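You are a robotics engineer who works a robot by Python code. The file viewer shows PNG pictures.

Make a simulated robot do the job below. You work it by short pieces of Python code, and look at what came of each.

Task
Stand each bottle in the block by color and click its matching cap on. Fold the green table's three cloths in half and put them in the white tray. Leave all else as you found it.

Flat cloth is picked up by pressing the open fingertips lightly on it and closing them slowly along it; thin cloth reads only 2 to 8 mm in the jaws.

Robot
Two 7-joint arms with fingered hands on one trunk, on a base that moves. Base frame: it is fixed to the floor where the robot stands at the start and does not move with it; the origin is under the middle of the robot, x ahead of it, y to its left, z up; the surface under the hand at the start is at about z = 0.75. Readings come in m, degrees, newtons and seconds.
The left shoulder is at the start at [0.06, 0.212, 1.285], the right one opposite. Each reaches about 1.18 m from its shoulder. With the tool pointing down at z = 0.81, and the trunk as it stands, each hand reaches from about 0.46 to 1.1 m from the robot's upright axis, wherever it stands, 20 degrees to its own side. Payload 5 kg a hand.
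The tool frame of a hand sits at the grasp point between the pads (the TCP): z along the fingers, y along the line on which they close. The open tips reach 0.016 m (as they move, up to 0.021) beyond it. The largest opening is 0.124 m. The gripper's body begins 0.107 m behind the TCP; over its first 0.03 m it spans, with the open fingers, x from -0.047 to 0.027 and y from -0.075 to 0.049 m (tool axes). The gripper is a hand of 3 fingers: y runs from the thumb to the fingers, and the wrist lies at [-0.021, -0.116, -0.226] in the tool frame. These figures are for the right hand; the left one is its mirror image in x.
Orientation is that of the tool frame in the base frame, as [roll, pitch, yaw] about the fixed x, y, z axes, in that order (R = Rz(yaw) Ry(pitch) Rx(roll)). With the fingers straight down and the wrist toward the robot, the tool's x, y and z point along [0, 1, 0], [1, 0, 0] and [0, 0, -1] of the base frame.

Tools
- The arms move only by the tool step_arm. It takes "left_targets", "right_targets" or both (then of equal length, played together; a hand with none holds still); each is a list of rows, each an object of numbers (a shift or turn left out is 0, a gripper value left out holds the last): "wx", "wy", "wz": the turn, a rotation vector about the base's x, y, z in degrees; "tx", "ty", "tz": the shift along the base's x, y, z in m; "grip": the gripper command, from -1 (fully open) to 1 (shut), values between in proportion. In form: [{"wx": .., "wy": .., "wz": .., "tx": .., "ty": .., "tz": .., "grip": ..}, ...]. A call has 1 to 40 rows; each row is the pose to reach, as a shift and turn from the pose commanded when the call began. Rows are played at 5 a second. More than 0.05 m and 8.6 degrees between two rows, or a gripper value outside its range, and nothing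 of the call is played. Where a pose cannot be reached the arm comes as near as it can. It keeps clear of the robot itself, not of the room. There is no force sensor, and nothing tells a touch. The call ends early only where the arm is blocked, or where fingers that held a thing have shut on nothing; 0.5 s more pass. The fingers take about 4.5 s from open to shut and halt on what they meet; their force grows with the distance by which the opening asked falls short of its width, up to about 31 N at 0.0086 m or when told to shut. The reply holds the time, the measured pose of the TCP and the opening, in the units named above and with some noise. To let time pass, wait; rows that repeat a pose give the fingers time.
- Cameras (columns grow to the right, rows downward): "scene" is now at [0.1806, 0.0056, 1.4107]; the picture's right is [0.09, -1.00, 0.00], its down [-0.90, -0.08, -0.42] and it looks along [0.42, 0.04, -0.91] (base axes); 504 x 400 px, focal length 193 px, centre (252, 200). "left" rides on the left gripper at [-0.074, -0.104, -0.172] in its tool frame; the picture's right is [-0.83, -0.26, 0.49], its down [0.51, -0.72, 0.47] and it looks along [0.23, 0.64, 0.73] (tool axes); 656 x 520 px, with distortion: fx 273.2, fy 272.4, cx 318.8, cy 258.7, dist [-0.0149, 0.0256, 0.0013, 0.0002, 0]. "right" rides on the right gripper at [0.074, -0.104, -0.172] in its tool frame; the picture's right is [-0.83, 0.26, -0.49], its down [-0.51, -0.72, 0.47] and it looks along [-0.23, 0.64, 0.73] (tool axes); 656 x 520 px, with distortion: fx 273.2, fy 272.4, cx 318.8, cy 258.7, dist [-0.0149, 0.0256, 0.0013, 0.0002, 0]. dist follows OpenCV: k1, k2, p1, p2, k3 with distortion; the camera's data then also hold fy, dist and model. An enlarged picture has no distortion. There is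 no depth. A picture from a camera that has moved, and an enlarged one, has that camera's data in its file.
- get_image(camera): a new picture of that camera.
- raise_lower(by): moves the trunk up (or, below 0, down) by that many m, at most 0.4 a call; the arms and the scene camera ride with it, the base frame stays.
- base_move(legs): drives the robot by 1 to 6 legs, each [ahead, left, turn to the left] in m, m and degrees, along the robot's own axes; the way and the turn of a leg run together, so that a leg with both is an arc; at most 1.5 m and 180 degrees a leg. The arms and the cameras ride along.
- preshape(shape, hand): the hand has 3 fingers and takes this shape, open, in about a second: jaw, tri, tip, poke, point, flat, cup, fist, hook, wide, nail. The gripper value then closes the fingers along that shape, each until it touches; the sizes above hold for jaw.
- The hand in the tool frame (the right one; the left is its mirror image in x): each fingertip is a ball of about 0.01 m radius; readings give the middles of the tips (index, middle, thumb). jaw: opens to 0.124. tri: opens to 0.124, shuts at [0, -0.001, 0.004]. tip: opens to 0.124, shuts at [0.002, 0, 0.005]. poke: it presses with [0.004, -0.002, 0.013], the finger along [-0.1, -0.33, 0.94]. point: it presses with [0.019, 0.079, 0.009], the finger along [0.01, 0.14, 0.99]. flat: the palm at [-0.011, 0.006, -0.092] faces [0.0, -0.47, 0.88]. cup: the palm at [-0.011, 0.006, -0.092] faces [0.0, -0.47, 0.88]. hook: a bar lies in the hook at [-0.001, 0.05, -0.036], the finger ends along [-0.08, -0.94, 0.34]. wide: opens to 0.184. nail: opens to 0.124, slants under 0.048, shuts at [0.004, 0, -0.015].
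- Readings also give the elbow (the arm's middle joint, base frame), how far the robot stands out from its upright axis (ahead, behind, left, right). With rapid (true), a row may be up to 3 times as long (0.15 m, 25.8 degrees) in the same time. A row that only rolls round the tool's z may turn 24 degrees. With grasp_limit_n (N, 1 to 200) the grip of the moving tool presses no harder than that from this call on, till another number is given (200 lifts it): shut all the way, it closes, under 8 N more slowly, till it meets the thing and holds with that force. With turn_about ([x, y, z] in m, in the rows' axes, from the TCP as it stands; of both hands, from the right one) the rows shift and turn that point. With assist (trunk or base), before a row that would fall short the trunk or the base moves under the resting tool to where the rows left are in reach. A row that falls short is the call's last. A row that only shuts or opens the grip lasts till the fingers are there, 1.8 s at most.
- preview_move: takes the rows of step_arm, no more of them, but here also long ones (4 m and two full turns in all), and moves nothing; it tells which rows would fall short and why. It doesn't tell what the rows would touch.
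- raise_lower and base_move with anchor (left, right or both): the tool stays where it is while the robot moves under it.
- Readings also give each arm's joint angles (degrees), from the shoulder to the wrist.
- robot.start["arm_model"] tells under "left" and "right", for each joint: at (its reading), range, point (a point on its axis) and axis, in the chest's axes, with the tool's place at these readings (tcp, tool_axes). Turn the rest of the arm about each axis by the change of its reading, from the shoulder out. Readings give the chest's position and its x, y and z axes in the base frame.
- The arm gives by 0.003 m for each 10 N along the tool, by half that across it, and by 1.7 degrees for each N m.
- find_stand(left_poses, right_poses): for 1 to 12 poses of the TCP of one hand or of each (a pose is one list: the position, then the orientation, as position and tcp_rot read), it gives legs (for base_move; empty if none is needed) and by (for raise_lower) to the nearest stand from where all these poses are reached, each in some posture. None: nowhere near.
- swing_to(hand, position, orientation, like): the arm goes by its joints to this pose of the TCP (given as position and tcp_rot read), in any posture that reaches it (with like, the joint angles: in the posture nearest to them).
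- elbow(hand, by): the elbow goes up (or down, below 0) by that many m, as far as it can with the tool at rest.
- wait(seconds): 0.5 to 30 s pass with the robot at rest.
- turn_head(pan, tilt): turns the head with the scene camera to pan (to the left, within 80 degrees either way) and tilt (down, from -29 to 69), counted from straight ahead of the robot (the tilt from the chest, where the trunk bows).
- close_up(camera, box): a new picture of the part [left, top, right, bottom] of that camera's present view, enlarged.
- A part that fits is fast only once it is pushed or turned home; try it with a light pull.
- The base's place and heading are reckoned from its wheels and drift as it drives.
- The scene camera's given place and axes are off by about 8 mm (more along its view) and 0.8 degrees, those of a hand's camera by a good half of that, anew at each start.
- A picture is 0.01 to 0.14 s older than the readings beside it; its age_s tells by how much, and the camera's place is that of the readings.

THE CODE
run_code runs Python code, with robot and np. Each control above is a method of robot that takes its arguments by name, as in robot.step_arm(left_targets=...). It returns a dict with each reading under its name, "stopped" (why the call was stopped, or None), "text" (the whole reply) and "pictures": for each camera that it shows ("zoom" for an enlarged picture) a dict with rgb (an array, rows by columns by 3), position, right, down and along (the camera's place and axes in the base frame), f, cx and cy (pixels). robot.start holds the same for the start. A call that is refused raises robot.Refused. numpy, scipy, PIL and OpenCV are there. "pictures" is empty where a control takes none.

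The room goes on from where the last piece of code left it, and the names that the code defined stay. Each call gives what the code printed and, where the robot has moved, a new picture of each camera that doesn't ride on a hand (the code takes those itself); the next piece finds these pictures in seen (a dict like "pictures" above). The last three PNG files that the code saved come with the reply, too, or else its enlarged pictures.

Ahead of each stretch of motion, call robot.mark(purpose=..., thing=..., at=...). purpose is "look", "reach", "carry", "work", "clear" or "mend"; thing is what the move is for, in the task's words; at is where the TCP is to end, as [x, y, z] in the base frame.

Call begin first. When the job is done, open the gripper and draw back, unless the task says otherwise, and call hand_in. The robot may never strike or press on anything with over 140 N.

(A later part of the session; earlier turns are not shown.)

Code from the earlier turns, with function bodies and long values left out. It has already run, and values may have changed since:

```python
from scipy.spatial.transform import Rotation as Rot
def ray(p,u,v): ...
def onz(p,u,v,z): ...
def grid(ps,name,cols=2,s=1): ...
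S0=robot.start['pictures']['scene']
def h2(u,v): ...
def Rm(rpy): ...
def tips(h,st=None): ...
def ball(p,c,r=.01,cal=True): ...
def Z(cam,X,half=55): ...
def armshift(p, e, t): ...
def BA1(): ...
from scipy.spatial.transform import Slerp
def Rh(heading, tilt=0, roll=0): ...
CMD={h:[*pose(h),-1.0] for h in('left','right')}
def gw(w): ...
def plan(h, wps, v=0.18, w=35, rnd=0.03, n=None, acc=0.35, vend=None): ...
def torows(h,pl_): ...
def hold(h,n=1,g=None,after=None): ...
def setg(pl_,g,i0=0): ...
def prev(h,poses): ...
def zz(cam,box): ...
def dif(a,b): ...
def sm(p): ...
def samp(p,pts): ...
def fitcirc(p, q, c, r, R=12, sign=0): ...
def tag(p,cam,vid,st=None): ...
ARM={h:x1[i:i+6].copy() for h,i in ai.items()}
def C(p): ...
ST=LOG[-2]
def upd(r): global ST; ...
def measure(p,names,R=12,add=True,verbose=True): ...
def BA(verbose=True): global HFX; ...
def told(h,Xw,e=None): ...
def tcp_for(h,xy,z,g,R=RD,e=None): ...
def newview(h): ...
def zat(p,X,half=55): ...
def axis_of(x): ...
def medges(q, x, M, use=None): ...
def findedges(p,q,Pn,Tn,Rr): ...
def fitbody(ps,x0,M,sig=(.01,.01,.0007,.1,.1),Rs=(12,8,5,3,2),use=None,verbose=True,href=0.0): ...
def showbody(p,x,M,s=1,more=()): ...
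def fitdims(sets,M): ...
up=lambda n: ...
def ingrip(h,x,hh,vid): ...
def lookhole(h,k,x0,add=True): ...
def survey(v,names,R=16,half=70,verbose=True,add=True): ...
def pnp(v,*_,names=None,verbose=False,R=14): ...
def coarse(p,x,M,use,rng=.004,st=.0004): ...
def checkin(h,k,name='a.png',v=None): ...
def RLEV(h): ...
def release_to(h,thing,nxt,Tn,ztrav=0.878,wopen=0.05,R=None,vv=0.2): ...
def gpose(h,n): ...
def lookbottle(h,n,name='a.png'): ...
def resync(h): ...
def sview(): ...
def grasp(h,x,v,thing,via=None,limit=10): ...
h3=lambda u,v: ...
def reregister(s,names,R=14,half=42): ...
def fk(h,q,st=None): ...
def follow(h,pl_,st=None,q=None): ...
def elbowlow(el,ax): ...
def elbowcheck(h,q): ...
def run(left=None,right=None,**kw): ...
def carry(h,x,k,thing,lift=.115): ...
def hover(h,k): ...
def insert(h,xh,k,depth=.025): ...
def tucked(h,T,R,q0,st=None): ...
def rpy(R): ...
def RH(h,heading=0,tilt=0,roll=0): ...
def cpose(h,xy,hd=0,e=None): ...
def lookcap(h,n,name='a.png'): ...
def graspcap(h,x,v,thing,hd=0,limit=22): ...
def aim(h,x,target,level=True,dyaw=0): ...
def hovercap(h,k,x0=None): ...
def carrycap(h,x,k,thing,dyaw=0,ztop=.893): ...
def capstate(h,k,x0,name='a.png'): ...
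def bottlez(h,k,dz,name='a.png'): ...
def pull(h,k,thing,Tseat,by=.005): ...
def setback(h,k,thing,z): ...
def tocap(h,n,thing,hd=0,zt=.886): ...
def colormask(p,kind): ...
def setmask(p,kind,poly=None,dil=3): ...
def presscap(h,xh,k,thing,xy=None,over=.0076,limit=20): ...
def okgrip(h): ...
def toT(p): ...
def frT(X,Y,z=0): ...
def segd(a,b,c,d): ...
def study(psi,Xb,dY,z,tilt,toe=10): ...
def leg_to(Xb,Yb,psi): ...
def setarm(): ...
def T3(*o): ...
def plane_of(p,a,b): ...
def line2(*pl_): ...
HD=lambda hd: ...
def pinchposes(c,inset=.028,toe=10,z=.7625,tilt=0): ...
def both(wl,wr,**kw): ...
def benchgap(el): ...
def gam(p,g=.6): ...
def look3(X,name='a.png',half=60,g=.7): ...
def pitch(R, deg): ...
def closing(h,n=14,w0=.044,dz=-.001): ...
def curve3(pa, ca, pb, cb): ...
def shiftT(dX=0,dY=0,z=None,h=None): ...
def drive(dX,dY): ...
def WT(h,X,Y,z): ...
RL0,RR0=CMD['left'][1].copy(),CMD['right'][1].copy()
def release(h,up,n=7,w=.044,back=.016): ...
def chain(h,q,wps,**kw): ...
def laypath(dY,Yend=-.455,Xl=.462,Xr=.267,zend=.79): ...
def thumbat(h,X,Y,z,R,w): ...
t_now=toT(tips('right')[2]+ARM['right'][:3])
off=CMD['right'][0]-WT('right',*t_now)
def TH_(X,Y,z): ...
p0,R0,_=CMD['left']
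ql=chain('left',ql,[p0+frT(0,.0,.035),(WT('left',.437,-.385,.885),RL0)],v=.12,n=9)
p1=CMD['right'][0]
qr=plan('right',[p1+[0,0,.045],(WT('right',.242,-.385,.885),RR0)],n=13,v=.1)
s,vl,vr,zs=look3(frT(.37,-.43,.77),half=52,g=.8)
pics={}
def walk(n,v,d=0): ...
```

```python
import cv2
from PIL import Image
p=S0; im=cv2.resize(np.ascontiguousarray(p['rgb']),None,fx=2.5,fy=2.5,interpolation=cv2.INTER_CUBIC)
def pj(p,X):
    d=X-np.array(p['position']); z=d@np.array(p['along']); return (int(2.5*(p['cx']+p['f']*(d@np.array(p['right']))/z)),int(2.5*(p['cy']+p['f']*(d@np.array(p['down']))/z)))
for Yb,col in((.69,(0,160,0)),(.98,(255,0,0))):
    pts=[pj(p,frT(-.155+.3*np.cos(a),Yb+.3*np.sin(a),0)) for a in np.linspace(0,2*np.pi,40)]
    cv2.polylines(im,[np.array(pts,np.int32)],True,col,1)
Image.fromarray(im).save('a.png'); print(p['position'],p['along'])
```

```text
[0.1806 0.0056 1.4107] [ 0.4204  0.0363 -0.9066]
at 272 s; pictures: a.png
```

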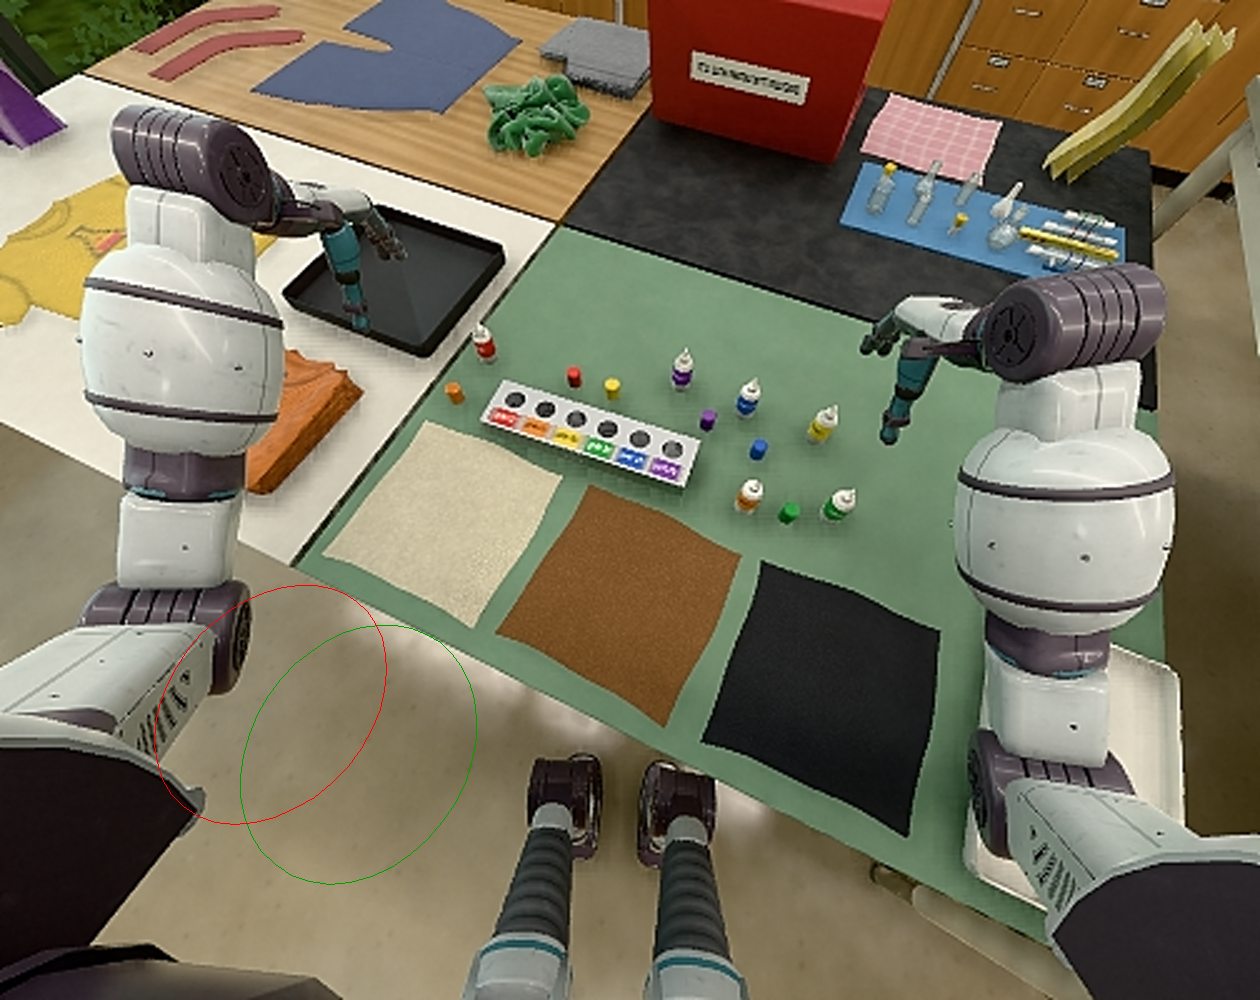

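```python
robot.mark(purpose='reach',thing='cream cloth',at=[float(a) for a in WT('right',.24,.415,.762)])
drive(0,.70)
s,vl,vr,zs=look3(frT(.33,.415,.75),half=62,g=.9)
```

```text
base [-0.162   0.9928] -50.6 None [] t 276.6 w 0.0422 0.0432
left [0.4204 0.3072 0.8837] [0.3614 0.8448 1.0219]
right [0.2254 0.3082 0.884 ] [-0.1883  0.5411  0.9021]
at 277 s; pictures: scene, a.png, b.png
```

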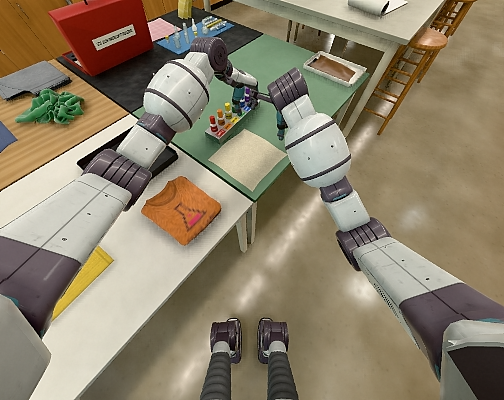

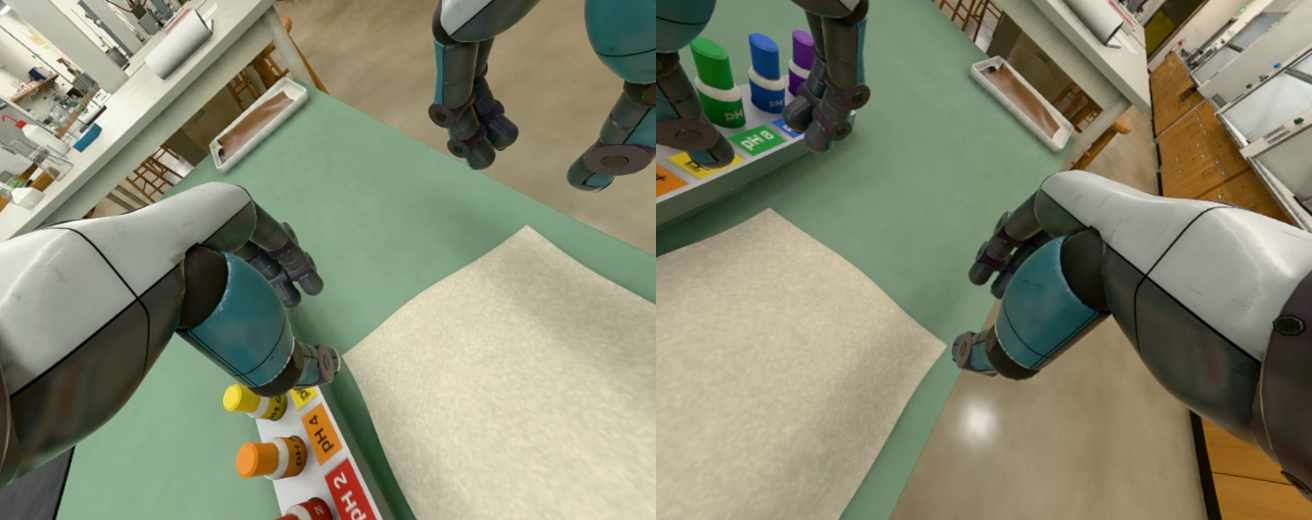

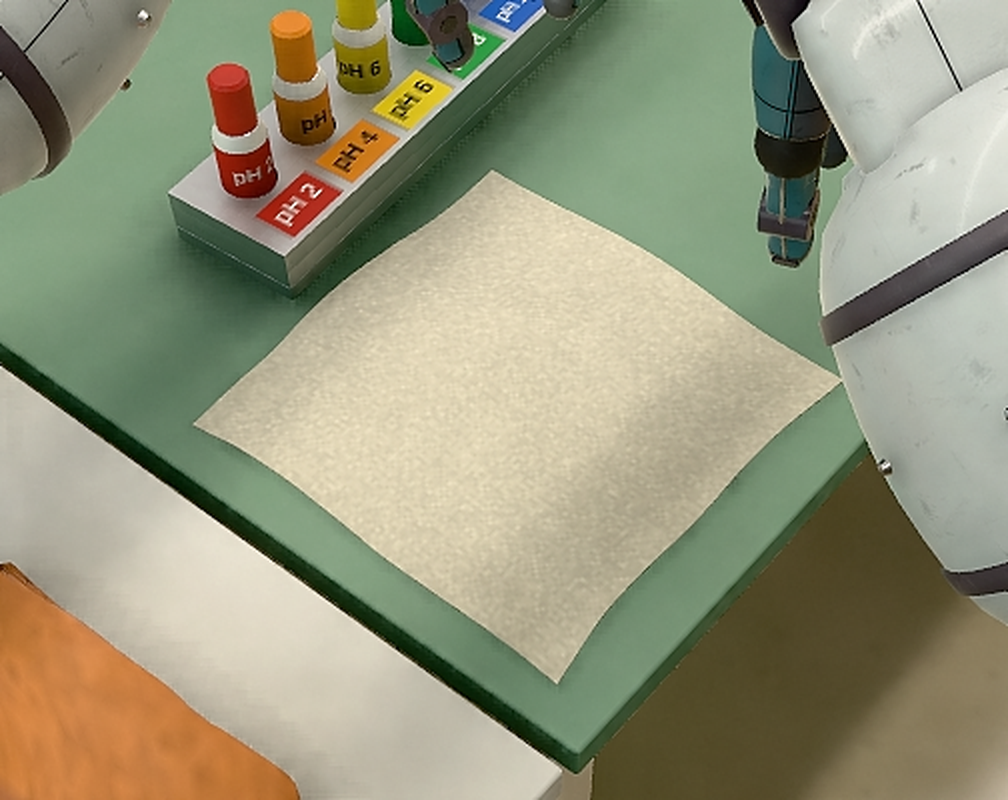

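```python
cc=[toT(onz(C(zs),*h2(u,v),.750)) for u,v in((193,425),(492,169),(842,381),(557,684))]
print(np.round(cc,4),[round(float(np.linalg.norm(cc[i]-cc[(i+1)%4])),4) for i in range(4)])
print('far-right',T3((zs,*h2(492,169)),(vl,342,355),(vr,113,207)),toT(onz(C(vl),342,355,.75)),toT(onz(C(vr),113,207,.75)))
print('near-right',T3((zs,*h2(842,381)),(vl,527,225),(vr,291,345)),toT(onz(C(vl),527,225,.75)),toT(onz(C(vr),291,345,.75)))
print('mid edges',[np.round(toT(onz(C(zs),*h2(u,v),.750)),4) for u,v in((335,287),(665,258),(700,515),(370,545))])
print('block',toT(onz(C(zs),*h2(287,257),.779)),toT(onz(C(zs),*h2(292,291),.749)),toT(onz(C(zs),*h2(545,28),.779)))
print('red cap',toT(onz(C(zs),*h2(229,73),.85)))
```

```text
[[0.4487 0.5347 0.75  ]
 [0.4518 0.2845 0.75  ]
 [0.1989 0.2872 0.75  ]
 [0.1972 0.5354 0.75  ]] [0.2503, 0.2529, 0.2482, 0.2514]
far-right (array([0.4515, 0.284 , 0.751 ]), array([1. , 1.6, 1.2])) [0.4508 0.2824 0.75  ] [0.4534 0.2837 0.75  ]
near-right (array([0.2   , 0.2838, 0.7471]), array([0.8, 0.8, 0.5])) [0.2007 0.2845 0.75  ] [0.2012 0.2848 0.75  ]
mid edges [array([0.4586, 0.4134, 0.75  ]), array([0.3289, 0.2761, 0.75  ]), array([0.2045, 0.4093, 0.75  ]), array([0.3231, 0.5323, 0.75  ])]
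block [0.4716 0.4329 0.779 ] [0.4759 0.4305 0.749 ] [0.4837 0.1964 0.779 ]
red cap [0.5282 0.4034 0.85  ]
at 277 s; pictures: none, as the robot has not moved
```

```python
cc=[np.array(a) for a in([.4487+.007,.5347-.001],[.4518+.007,.2838-.001],[.2000+.005,.2855-.001],[.1972+.005,.5354-.001])]
PPc=pinchposes(cc,inset=.027,z=.7624)
PPc={h:(p+frT(0,.003 if h=='left' else -.012),pitch(R,.5 if h=='left' else .3)) for h,(p,R) in PPc.items()}
for h in PPc: print(h,toT(PPc[h][0]+ARM[h][:3]))
w={h:[(PPc[h][0]+[0,0,.04],PPc[h][1]),PPc[h][0]] for h in PPc}
ql,qr=both(w['left'],w['right'],v=.11)
setg(ql,gw(.044)); setg(qr,gw(.044))
for h,q in(('left',ql),('right',qr)):
    g,lo,o=elbowcheck(h,q); print(h,g,lo,toT(o[1]))
robot.mark(purpose='reach',thing='cream cloth: both ends of its middle line',at=[float(a) for a in PPc['right'][0]])
r=run(left=ql,right=qr)
for h in PPc: print(h,[toT(t+ARM[h][:3]) for t in tips(h)])
s,vl,vr,zs=look3(frT(.33,.41,.75),half=62,g=.9)
```

```text
right [0.2326 0.3973 0.7624]
left [0.4283 0.4114 0.7624]
left 1.4439313975570407 0.8763062022053568 [0.3618 0.9525 0.9547]
right 1.2311232966387304 0.7865598828039708 [-0.2172  0.6111  0.8544]
  elbow left gap 1.444 low 0.876 [0.6536 0.7817 0.9547]
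  elbow right gap 1.231 low 0.787 [-0.0053  0.6485  0.8544]
left t 279.0 rows 10 at [0.5377 0.2509 0.7633] err mm [-0.1  1.2  3.3] deg [-0.2 -0.2 -0. ] w 0.0425
right t 279.0 rows 10 at [0.3515 0.2997 0.7693] err mm [0.7 1.2 4.7] deg [-0.1 -0.1 -0.1] w 0.0435
right [array([0.2472, 0.3681, 0.7622]), array([0.2229, 0.3639, 0.7622]), array([0.2278, 0.4297, 0.7624])]
left [array([0.4141, 0.3819, 0.7609]), array([0.4369, 0.3786, 0.7611]), array([0.4345, 0.4456, 0.7614])]
at 279 s; pictures: scene, a.png, b.png
```

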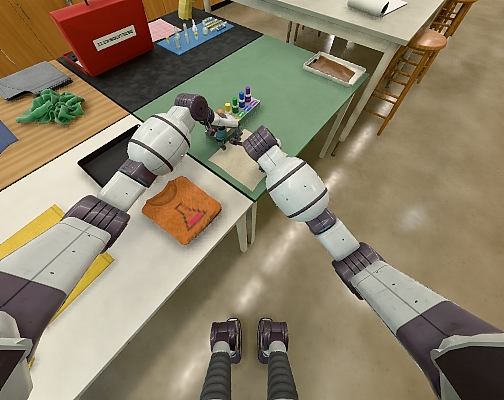

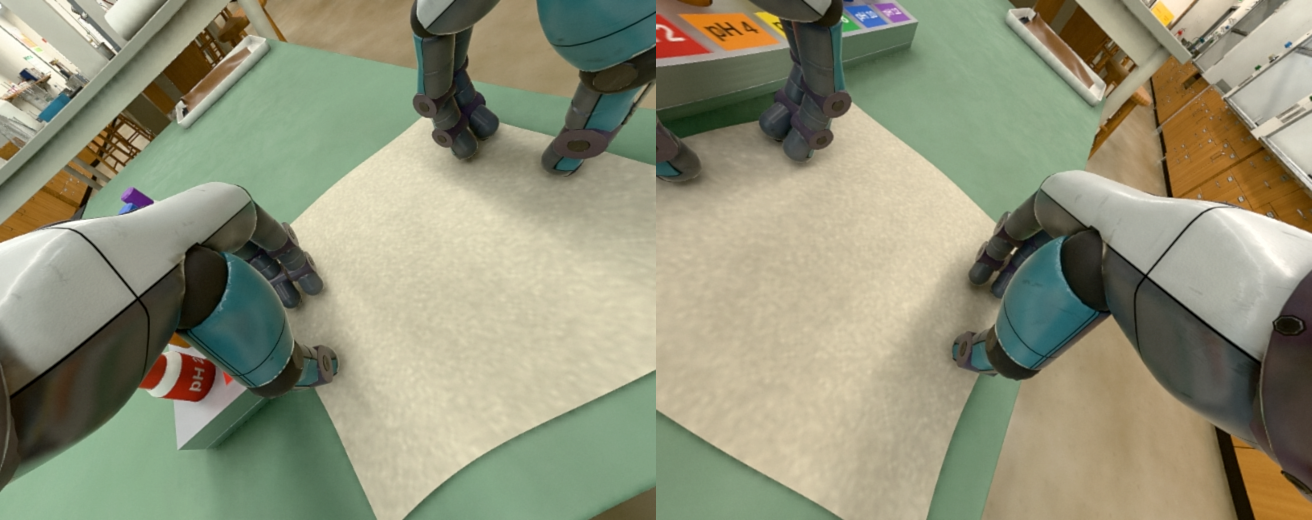

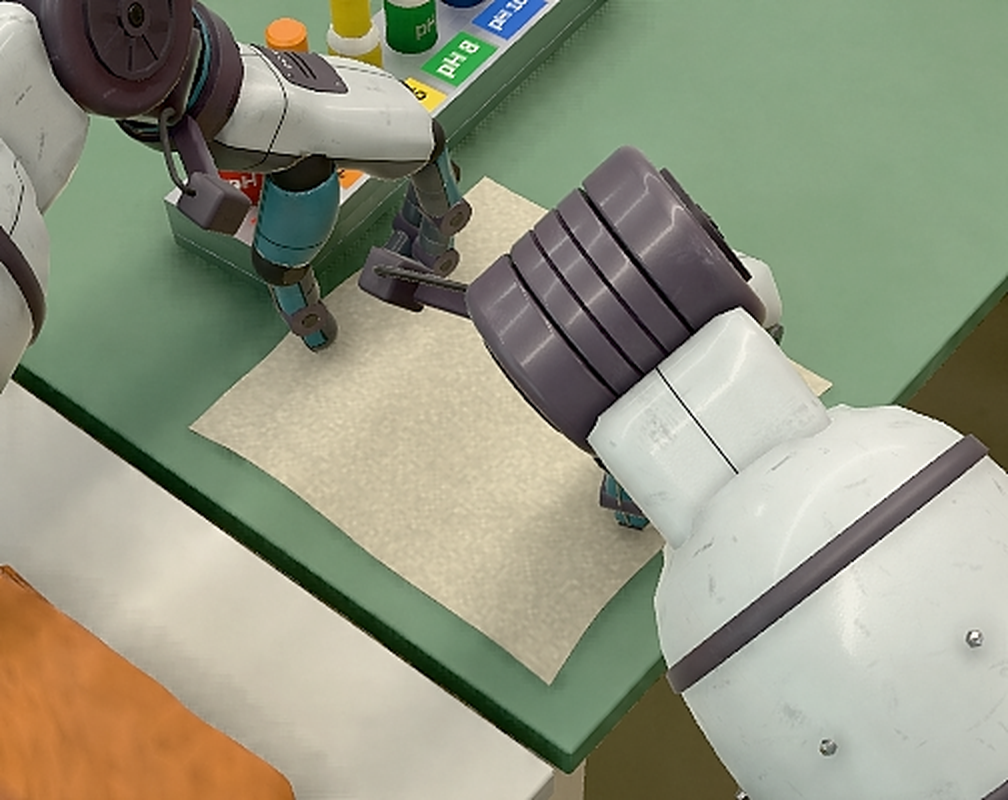

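```python
robot.mark(purpose='work',thing='cream cloth: pinch its middle line',at=[float(a) for a in CMD['right'][0]])
r=run(left=closing('left',dz=-.001),right=closing('right',dz=0),grasp_limit_n=20)
for h in PPc: print(h,[toT(t+ARM[h][:3]) for t in tips(h)])
s,vl,vr,zs=look3(frT(.33,.41,.75),half=62,g=.9)
z1=zz('left',[400,60,640,250]); z2=zz('right',[20,60,260,250]); grid([gam(z1,.9),gam(z2,.9)],'c.png')
```

```text
elbow left gap 1.543 low 0.877 [0.6508 0.7821 0.9549]
  elbow right gap 1.296 low 0.794 [-0.0181  0.6336  0.8643]
left t 283.5 rows 15 at [0.5377 0.2502 0.7622] err mm [-0.1  0.5  3.2] deg [-0.4 -0.1  0.1] w 0.0068
right t 283.5 rows 15 at [0.351  0.2992 0.7671] err mm [0.2 0.7 2.5] deg [-0.4 -0.  -0.1] w 0.0075
right [array([0.2431, 0.39  , 0.7623]), array([0.2198, 0.3846, 0.7621]), array([0.233 , 0.4012, 0.7642])]
left [array([0.4164, 0.4028, 0.7603]), array([0.4418, 0.3989, 0.7627]), array([0.4285, 0.4168, 0.7639])]
at 284 s; pictures: scene, a.png, b.png, c.png
```

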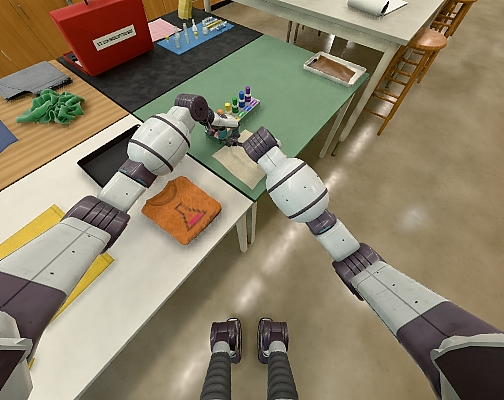

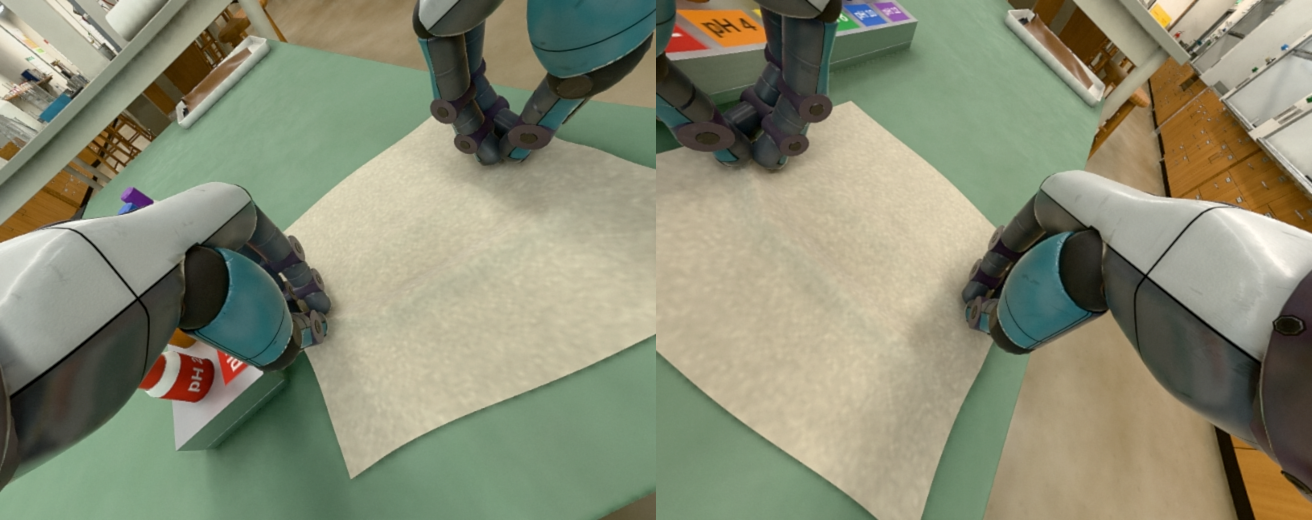

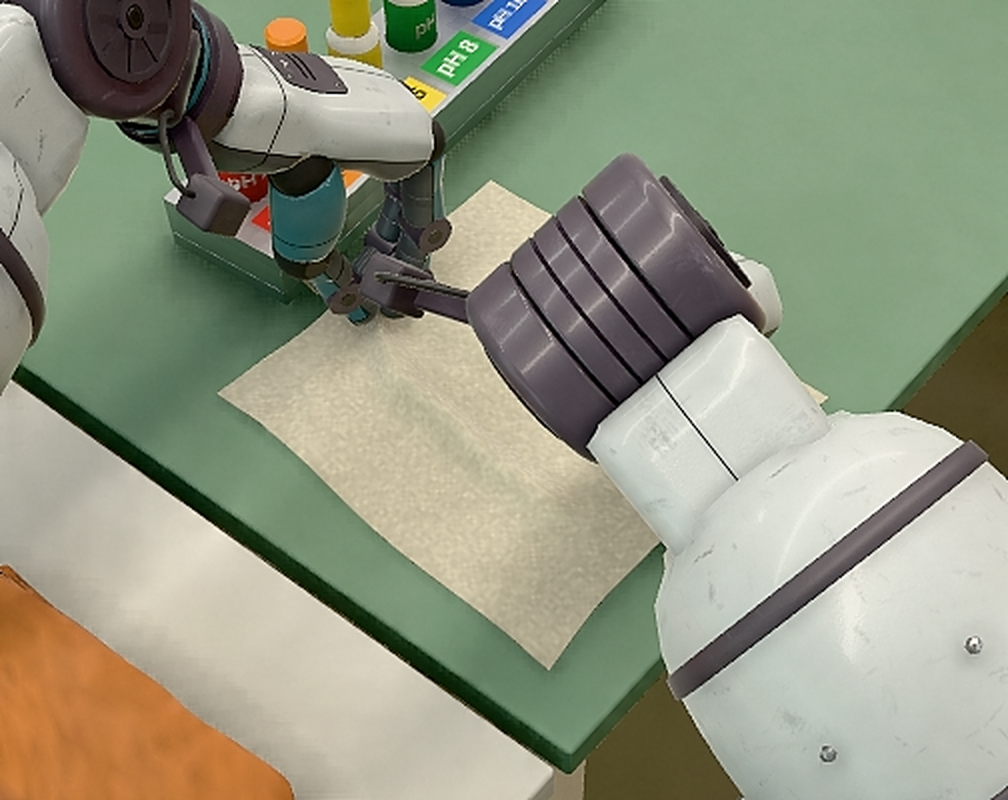

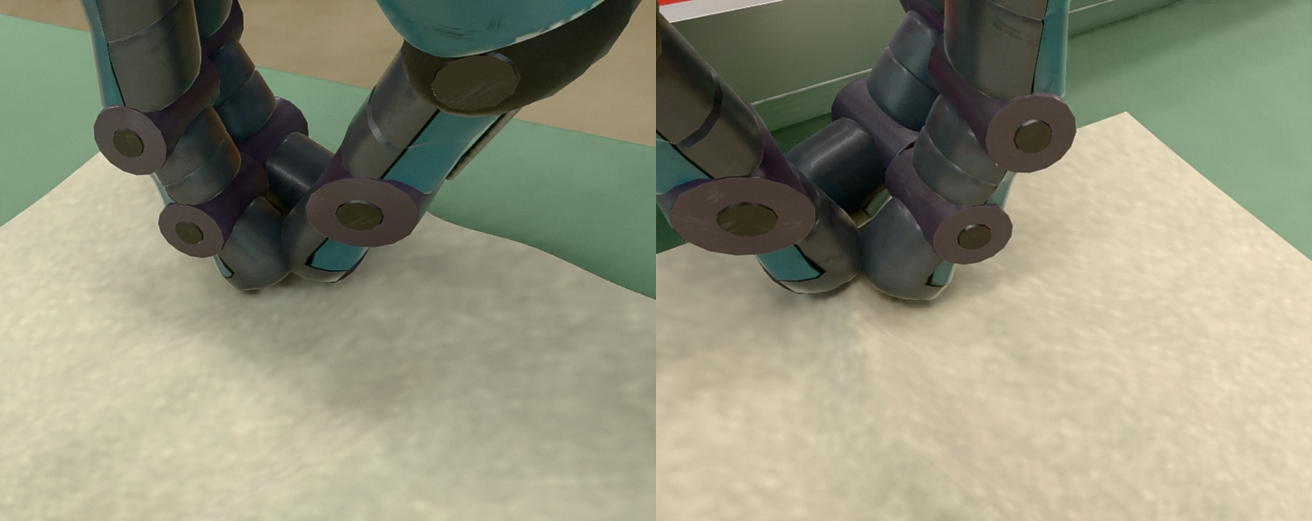

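```python
bef=[(189,428),(485,175),(832,385),(551,686)]; aft=[(218,393),(491,179),(827,398),(550,671)]
for n,a,b in zip(['far-left','far-right','near-right','near-left'],bef,aft):
    A=toT(onz(C(zs),*h2(*a),.75));B=toT(onz(C(zs),*h2(*b),.75)); print(n,A[:2],B[:2],np.round((B-A)[:2]*1000,1))
def enh(p,lo=90,hi=235,blur=3):
    a=cv2.GaussianBlur(p['rgb'].astype(np.float32),(0,0),blur); q=dict(p); q['rgb']=np.clip((a-lo)/(hi-lo)*255,0,255).astype(np.uint8); return q
z3=zz('left',[250,230,410,390]); z4=zz('right',[250,230,410,390])
grid([enh(z3,60,230,1.5),enh(z4,60,230,1.5)],'a.png'); grid([enh(vl,130,225,2),enh(vr,130,225,2)],'b.png')
print(ST['right_fingertips'],ST['left_fingertips'])
```

```text
far-left [0.4486 0.5341] [0.454  0.5067] [  5.4 -27.3]
far-right [0.4517 0.2843] [0.4467 0.2846] [-5.   0.3]
near-right [0.1989 0.2871] [0.1957 0.2965] [-3.1  9.5]
near-left [0.1963 0.5351] [0.2021 0.5288] [ 5.8 -6.4]
[[0.009, 0.0097, 0.0027], [-0.0149, 0.0111, 0.0028], [0.001, -0.003, 0.0006]] [[-0.0098, 0.0109, 0.0044], [0.0159, 0.0103, 0.0021], [-0.0004, -0.005, 0.0006]]
at 284 s; pictures: a.png, b.png
```

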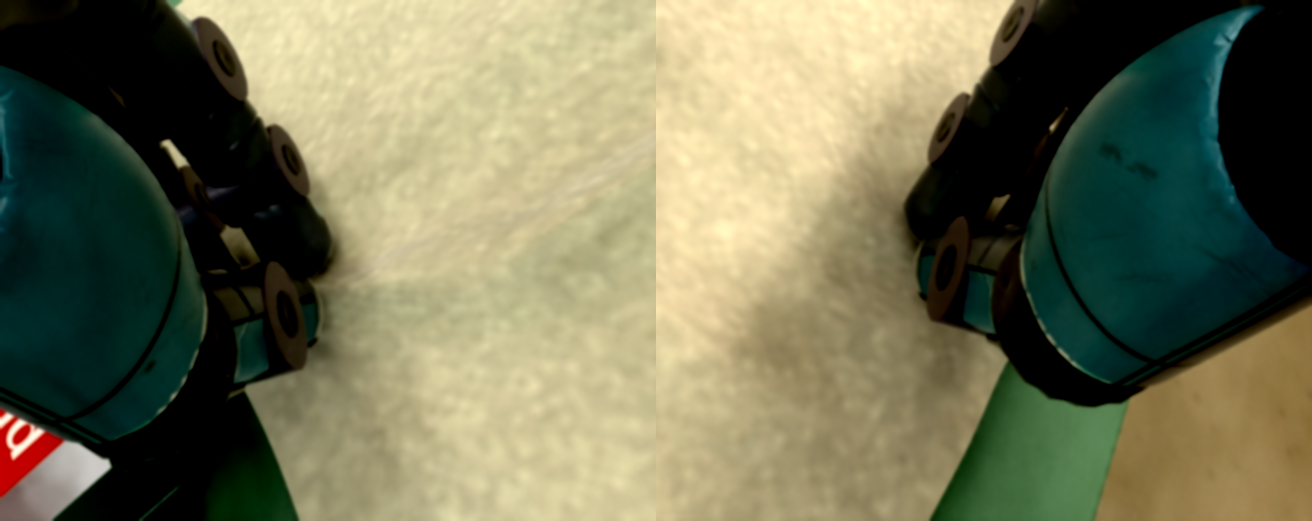

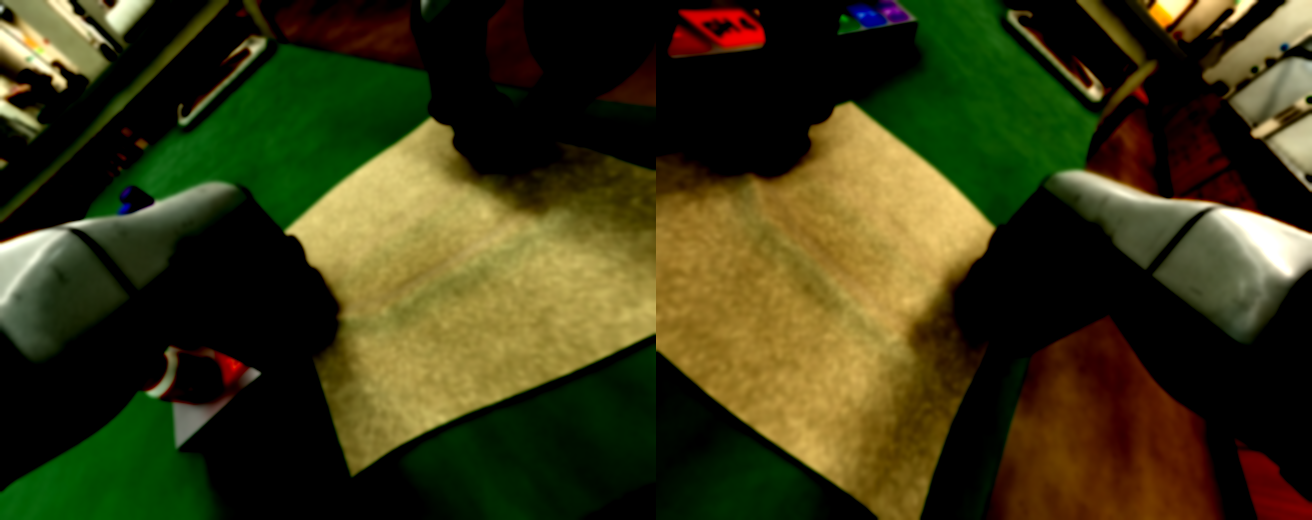

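```python
def onX(p,u,v,X):
    o,d=ray(C(p),u,v); o=toT(o); d=toT(d); return o+d*(X-o[0])/d[0]
for u,v in((430,213),(445,222),(470,231),(500,238),(525,243),(560,258),(600,276),(655,298)): print(np.round(onX(z1,u,v,.2065),4))
for toe in(10,5,2):
    tg={'left':(WT('left',.4283,.392,.7624),pitch(RH('left',HD(-90-toe),0),.3)),'right':(WT('right',.2335,.409,.7626),pitch(RH('right',HD(-90+toe),0),.2))}
    ql,qr=both([tg['left']],[tg['right']],n=4)
    print(toe,robot.preview_move(left_targets=torows('left',ql),right_targets=torows('right',qr))['text'][:260])
print(ST['left_joint angles'],ST['right_joint angles'],ST["left joints allow a turn about the tool's z of"],ST["right joints allow a turn about the tool's z of"])
```

```text
[0.2065 0.4075 0.7502]
[0.2065 0.4116 0.7489]
[0.2065 0.418  0.7486]
[0.2065 0.4252 0.7493]
[0.2065 0.4308 0.7501]
[0.2065 0.4388 0.749 ]
[0.2065 0.4474 0.7475]
[0.2065 0.4583 0.7464]
10 every row is in reach
left fingertips at the last pose, as now bent (base frame): [[0.518, 0.226, 0.757], [0.541, 0.215, 0.758], [0.533, 0.236, 0.759]]
right fingertips at the last pose, as now bent (base frame): [[0.363, 0.298, 0.762], [0.339, 0.301, 0.762], 
5 every row is in reach
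left fingertips at the last pose, as now bent (base frame): [[0.519, 0.225, 0.757], [0.542, 0.216, 0.758], [0.533, 0.236, 0.759]]
right fingertips at the last pose, as now bent (base frame): [[0.362, 0.298, 0.762], [0.338, 0.303, 0.762], 
2 every row is in reach
left fingertips at the last pose, as now bent (base frame): [[0.519, 0.225, 0.757], [0.543, 0.216, 0.758], [0.532, 0.237, 0.759]]
right fingertips at the last pose, as now bent (base frame): [[0.361, 0.297, 0.762], [0.338, 0.303, 0.762], 
[62.0, 23.1, -38.6, 77.0, 54.1, -62.7, -24.1] [46.0, 13.5, -36.9, 101.3, -9.6, -95.5, 62.9] [90.0, -60.0] [70.0, -250.0]
at 284 s; pictures: scene
```

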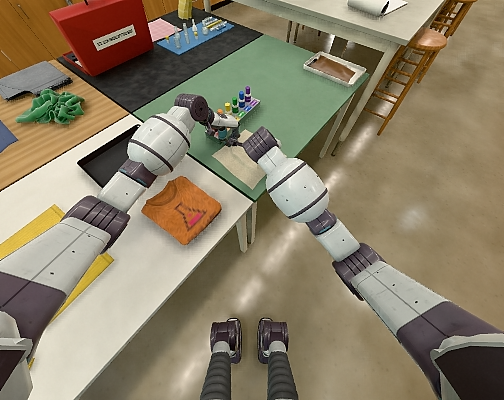

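```python
tg={'left':(WT('left',.4283,.393,.7628),pitch(RH('left',HD(-94-6),0),.2)),'right':(WT('right',.2335,.406,.7636),pitch(RH('right',HD(-94+6),0),.1))}
Q={}
for h in tg:
    p0,R0,_=CMD[h]; p1,R1=tg[h]; sl=Slerp([0,1],Rot.from_matrix([R0,R1]))
    zs_=[.003,.005,.010,.016,.020,.021,.020,.016,.010,.005,0]; fs=[0,0,0,.1,.35,.65,.9,1,1,1,1]; ws=[.013,.018,.024,.03,.035,.04,.044,.044,.044,.044,.044]
    Q[h]=[[p0+(p1-p0)*f+[0,0,z],sl(f).as_matrix(),gw(w_)] for z,f,w_ in zip(zs_,fs,ws)]
robot.mark(purpose='mend',thing='cream cloth: centre both pinches',at=[float(a) for a in tg['right'][0]])
r=run(left=Q['left'],right=Q['right'])
for h in PPc: print(h,[toT(t+ARM[h][:3]) for t in tips(h)])
s,vl,vr,zs=look3(frT(.33,.41,.75),half=62,g=.9)
grid([enh(vl,130,225,2),enh(vr,130,225,2)],'c.png')
```

```text
elbow left gap 1.523 low 0.877 [0.6418 0.7643 0.9598]
  elbow right gap 1.290 low 0.791 [0.0033 0.6399 0.8602]
left t 286.2 rows 11 at [0.5315 0.233  0.7635] err mm [-0.3  0.7  3.1] deg [-0.1  0.1 -0.2] w 0.0428
right t 286.2 rows 11 at [0.3553 0.3072 0.7691] err mm [0.8 0.8 3.3] deg [-0.2 -0.4  0.4] w 0.0422
right [array([0.2431, 0.3769, 0.762 ]), array([0.2192, 0.3758, 0.7622]), array([0.2321, 0.4401, 0.7623])]
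left [array([0.4133, 0.3632, 0.7613]), array([0.436 , 0.3597, 0.7612]), array([0.4344, 0.4249, 0.7619])]
at 286 s; pictures: scene, a.png, b.png, c.png
```

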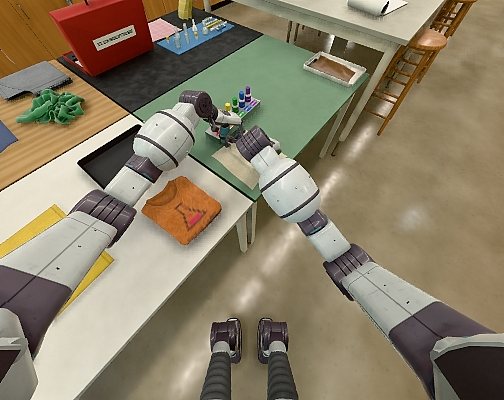

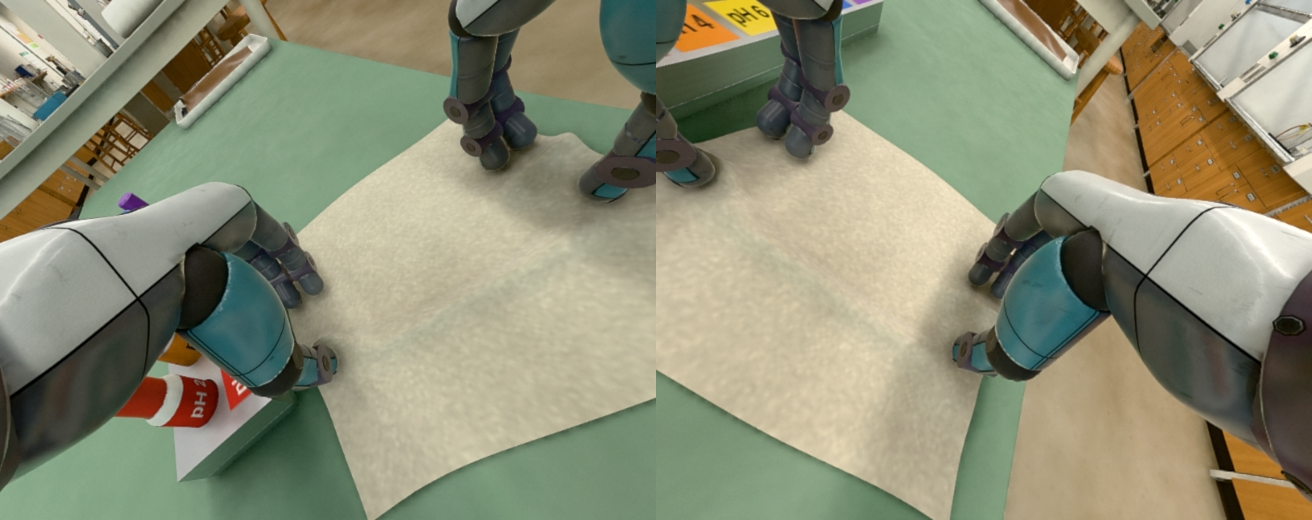

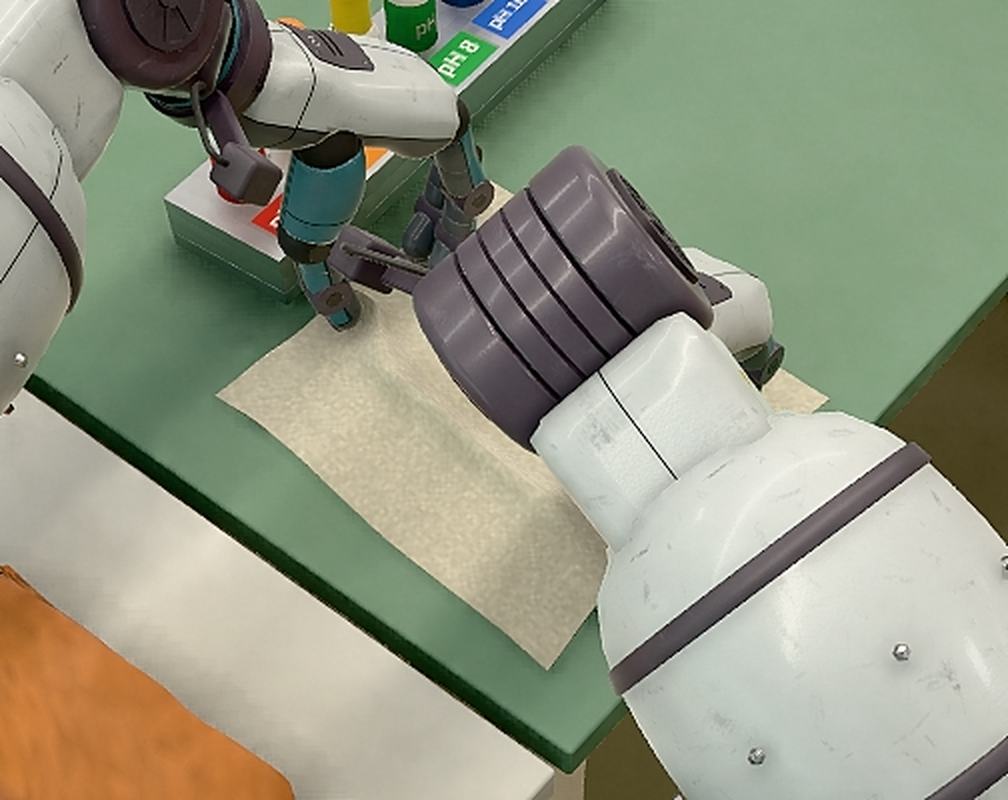

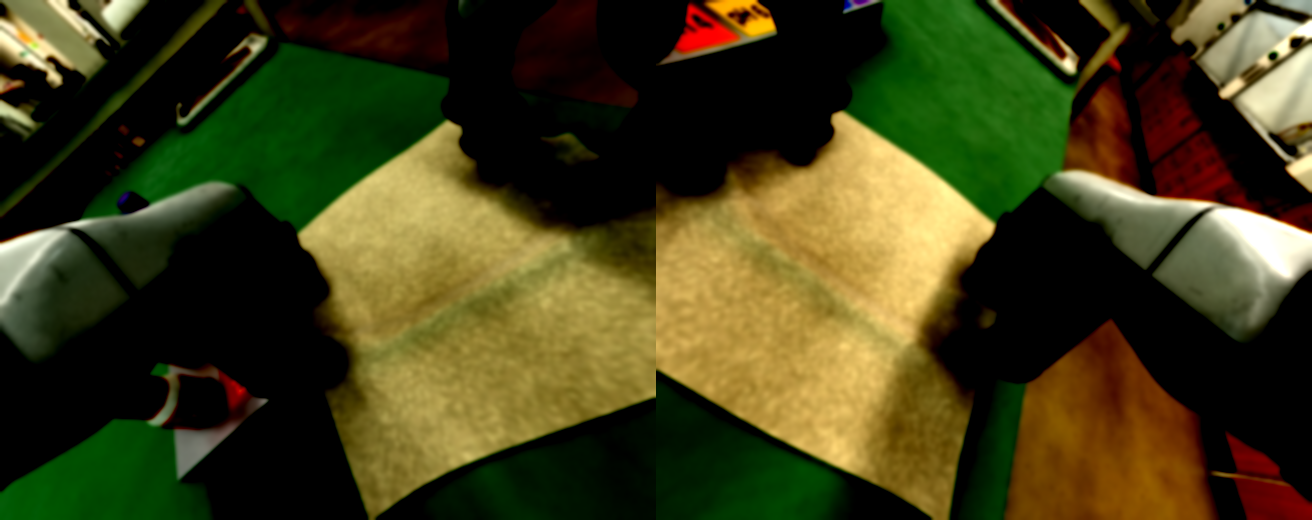

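```python
robot.mark(purpose='work',thing='cream cloth: pinch its middle line',at=[float(a) for a in CMD['right'][0]])
r=run(left=closing('left',dz=-.001),right=closing('right',dz=-.001),grasp_limit_n=20)
for h in PPc: print(h,[toT(t+ARM[h][:3]) for t in tips(h)])
s,vl,vr,zs=look3(frT(.33,.41,.75),half=62,g=.9)
z1=zz('left',[400,60,640,250]); z2=zz('right',[0,60,240,250]); grid([gam(z1,.9),gam(z2,.9)],'c.png')
```

```text
elbow left gap 1.523 low 0.881 [0.6409 0.7644 0.9592]
  elbow right gap 1.303 low 0.791 [0.0053 0.643  0.8588]
left t 291.2 rows 15 at [0.531  0.2335 0.7626] err mm [-0.8  1.2  3.2] deg [-0.2  0.3 -0.2] w 0.0058
right t 291.2 rows 15 at [0.3549 0.3076 0.7688] err mm [0.4 1.2 4. ] deg [-0.2 -0.  -0. ] w 0.0092
right [array([0.2432, 0.3956, 0.7625]), array([0.2195, 0.3954, 0.7631]), array([0.2356, 0.4152, 0.7659])]
left [array([0.418 , 0.386 , 0.7609]), array([0.4405, 0.3795, 0.7611]), array([0.4266, 0.3978, 0.765 ])]
at 291 s; pictures: scene, a.png, b.png, c.png
```

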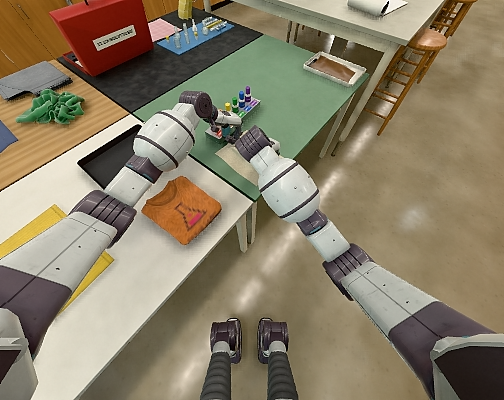

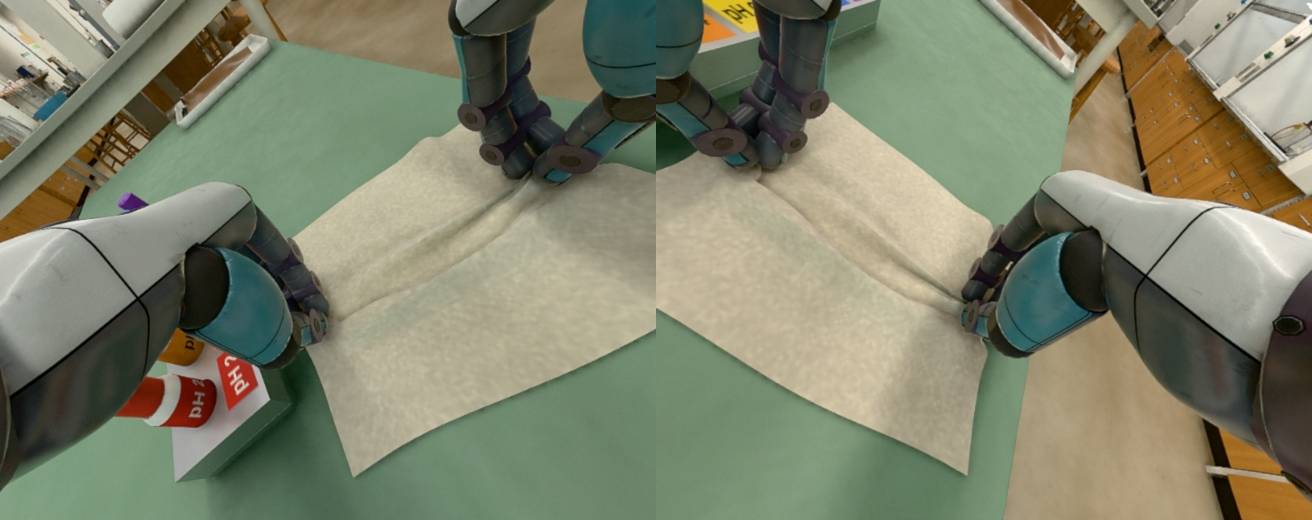

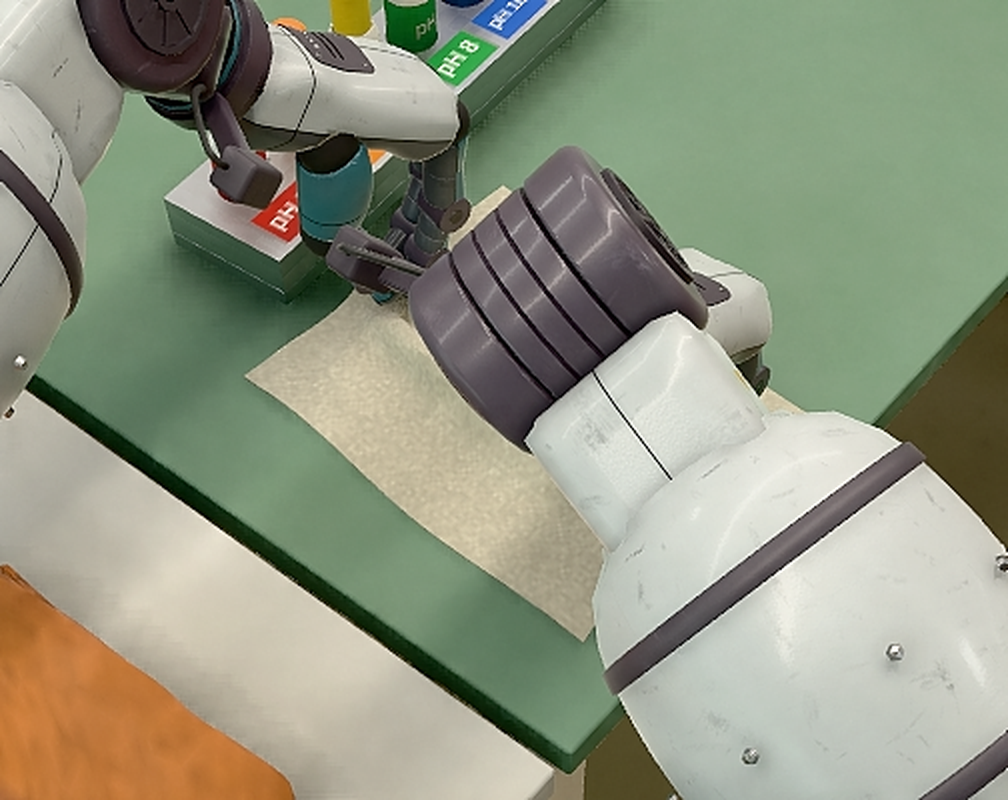

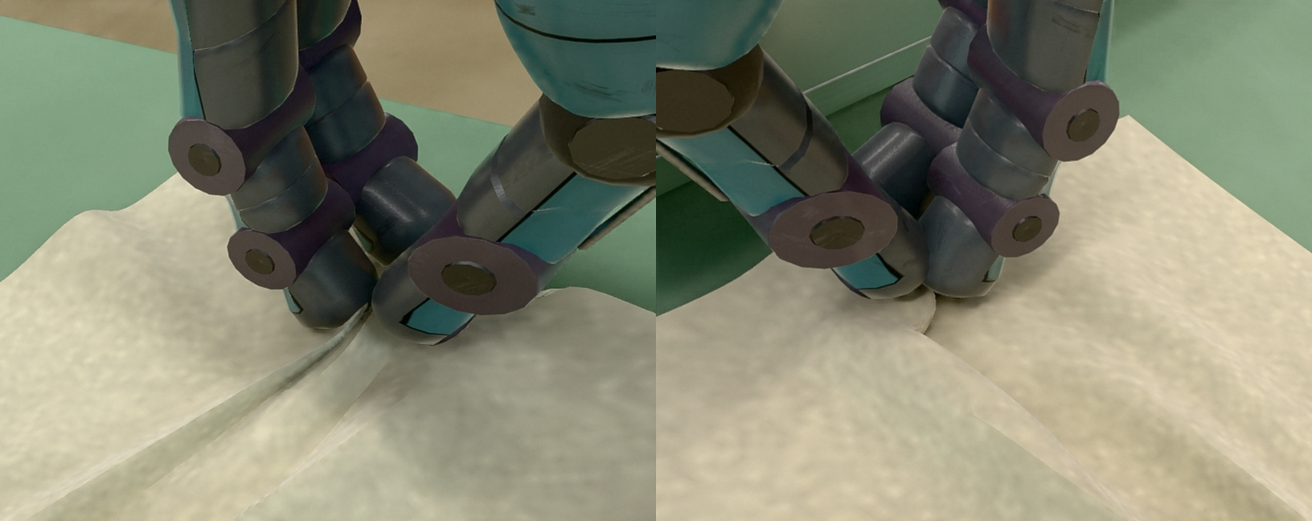

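```python
for n,b in zip(['far-left','far-right','near-left'],[(244,376),(503,185),(584,641)]): print(n,toT(onz(C(zs),*h2(*b),.75))[:2])
ql,qr=both([shiftT(-.002,0,.805,'left')],[shiftT(-.002,0,.805,'right')],v=.04)
robot.mark(purpose='work',thing='cream cloth: lift by its middle so it folds in half',at=[float(a) for a in qr[-1][0]])
r=run(left=ql,right=qr)
s,vl,vr,zs=look3(frT(.33,.41,.77),half=62,g=1)
```

```text
far-left [0.4518 0.4892]
far-right [0.4381 0.2839]
near-left [0.2002 0.5046]
  elbow left gap 1.523 low 0.883 [0.6506 0.7609 0.9699]
  elbow right gap 1.288 low 0.792 [0.0102 0.6303 0.8659]
left t 292.9 rows 6 at [0.5297 0.2335 0.8035] err mm [-0.2  0.6  0.9] deg [-0.1  0.2 -0.2] w 0.0031
right t 292.9 rows 6 at [0.3535 0.3079 0.808 ] err mm [0.9 0.9 0.8] deg [-0.1  0.1 -0.1] w 0.0088
at 294 s; pictures: scene, a.png, b.png
```

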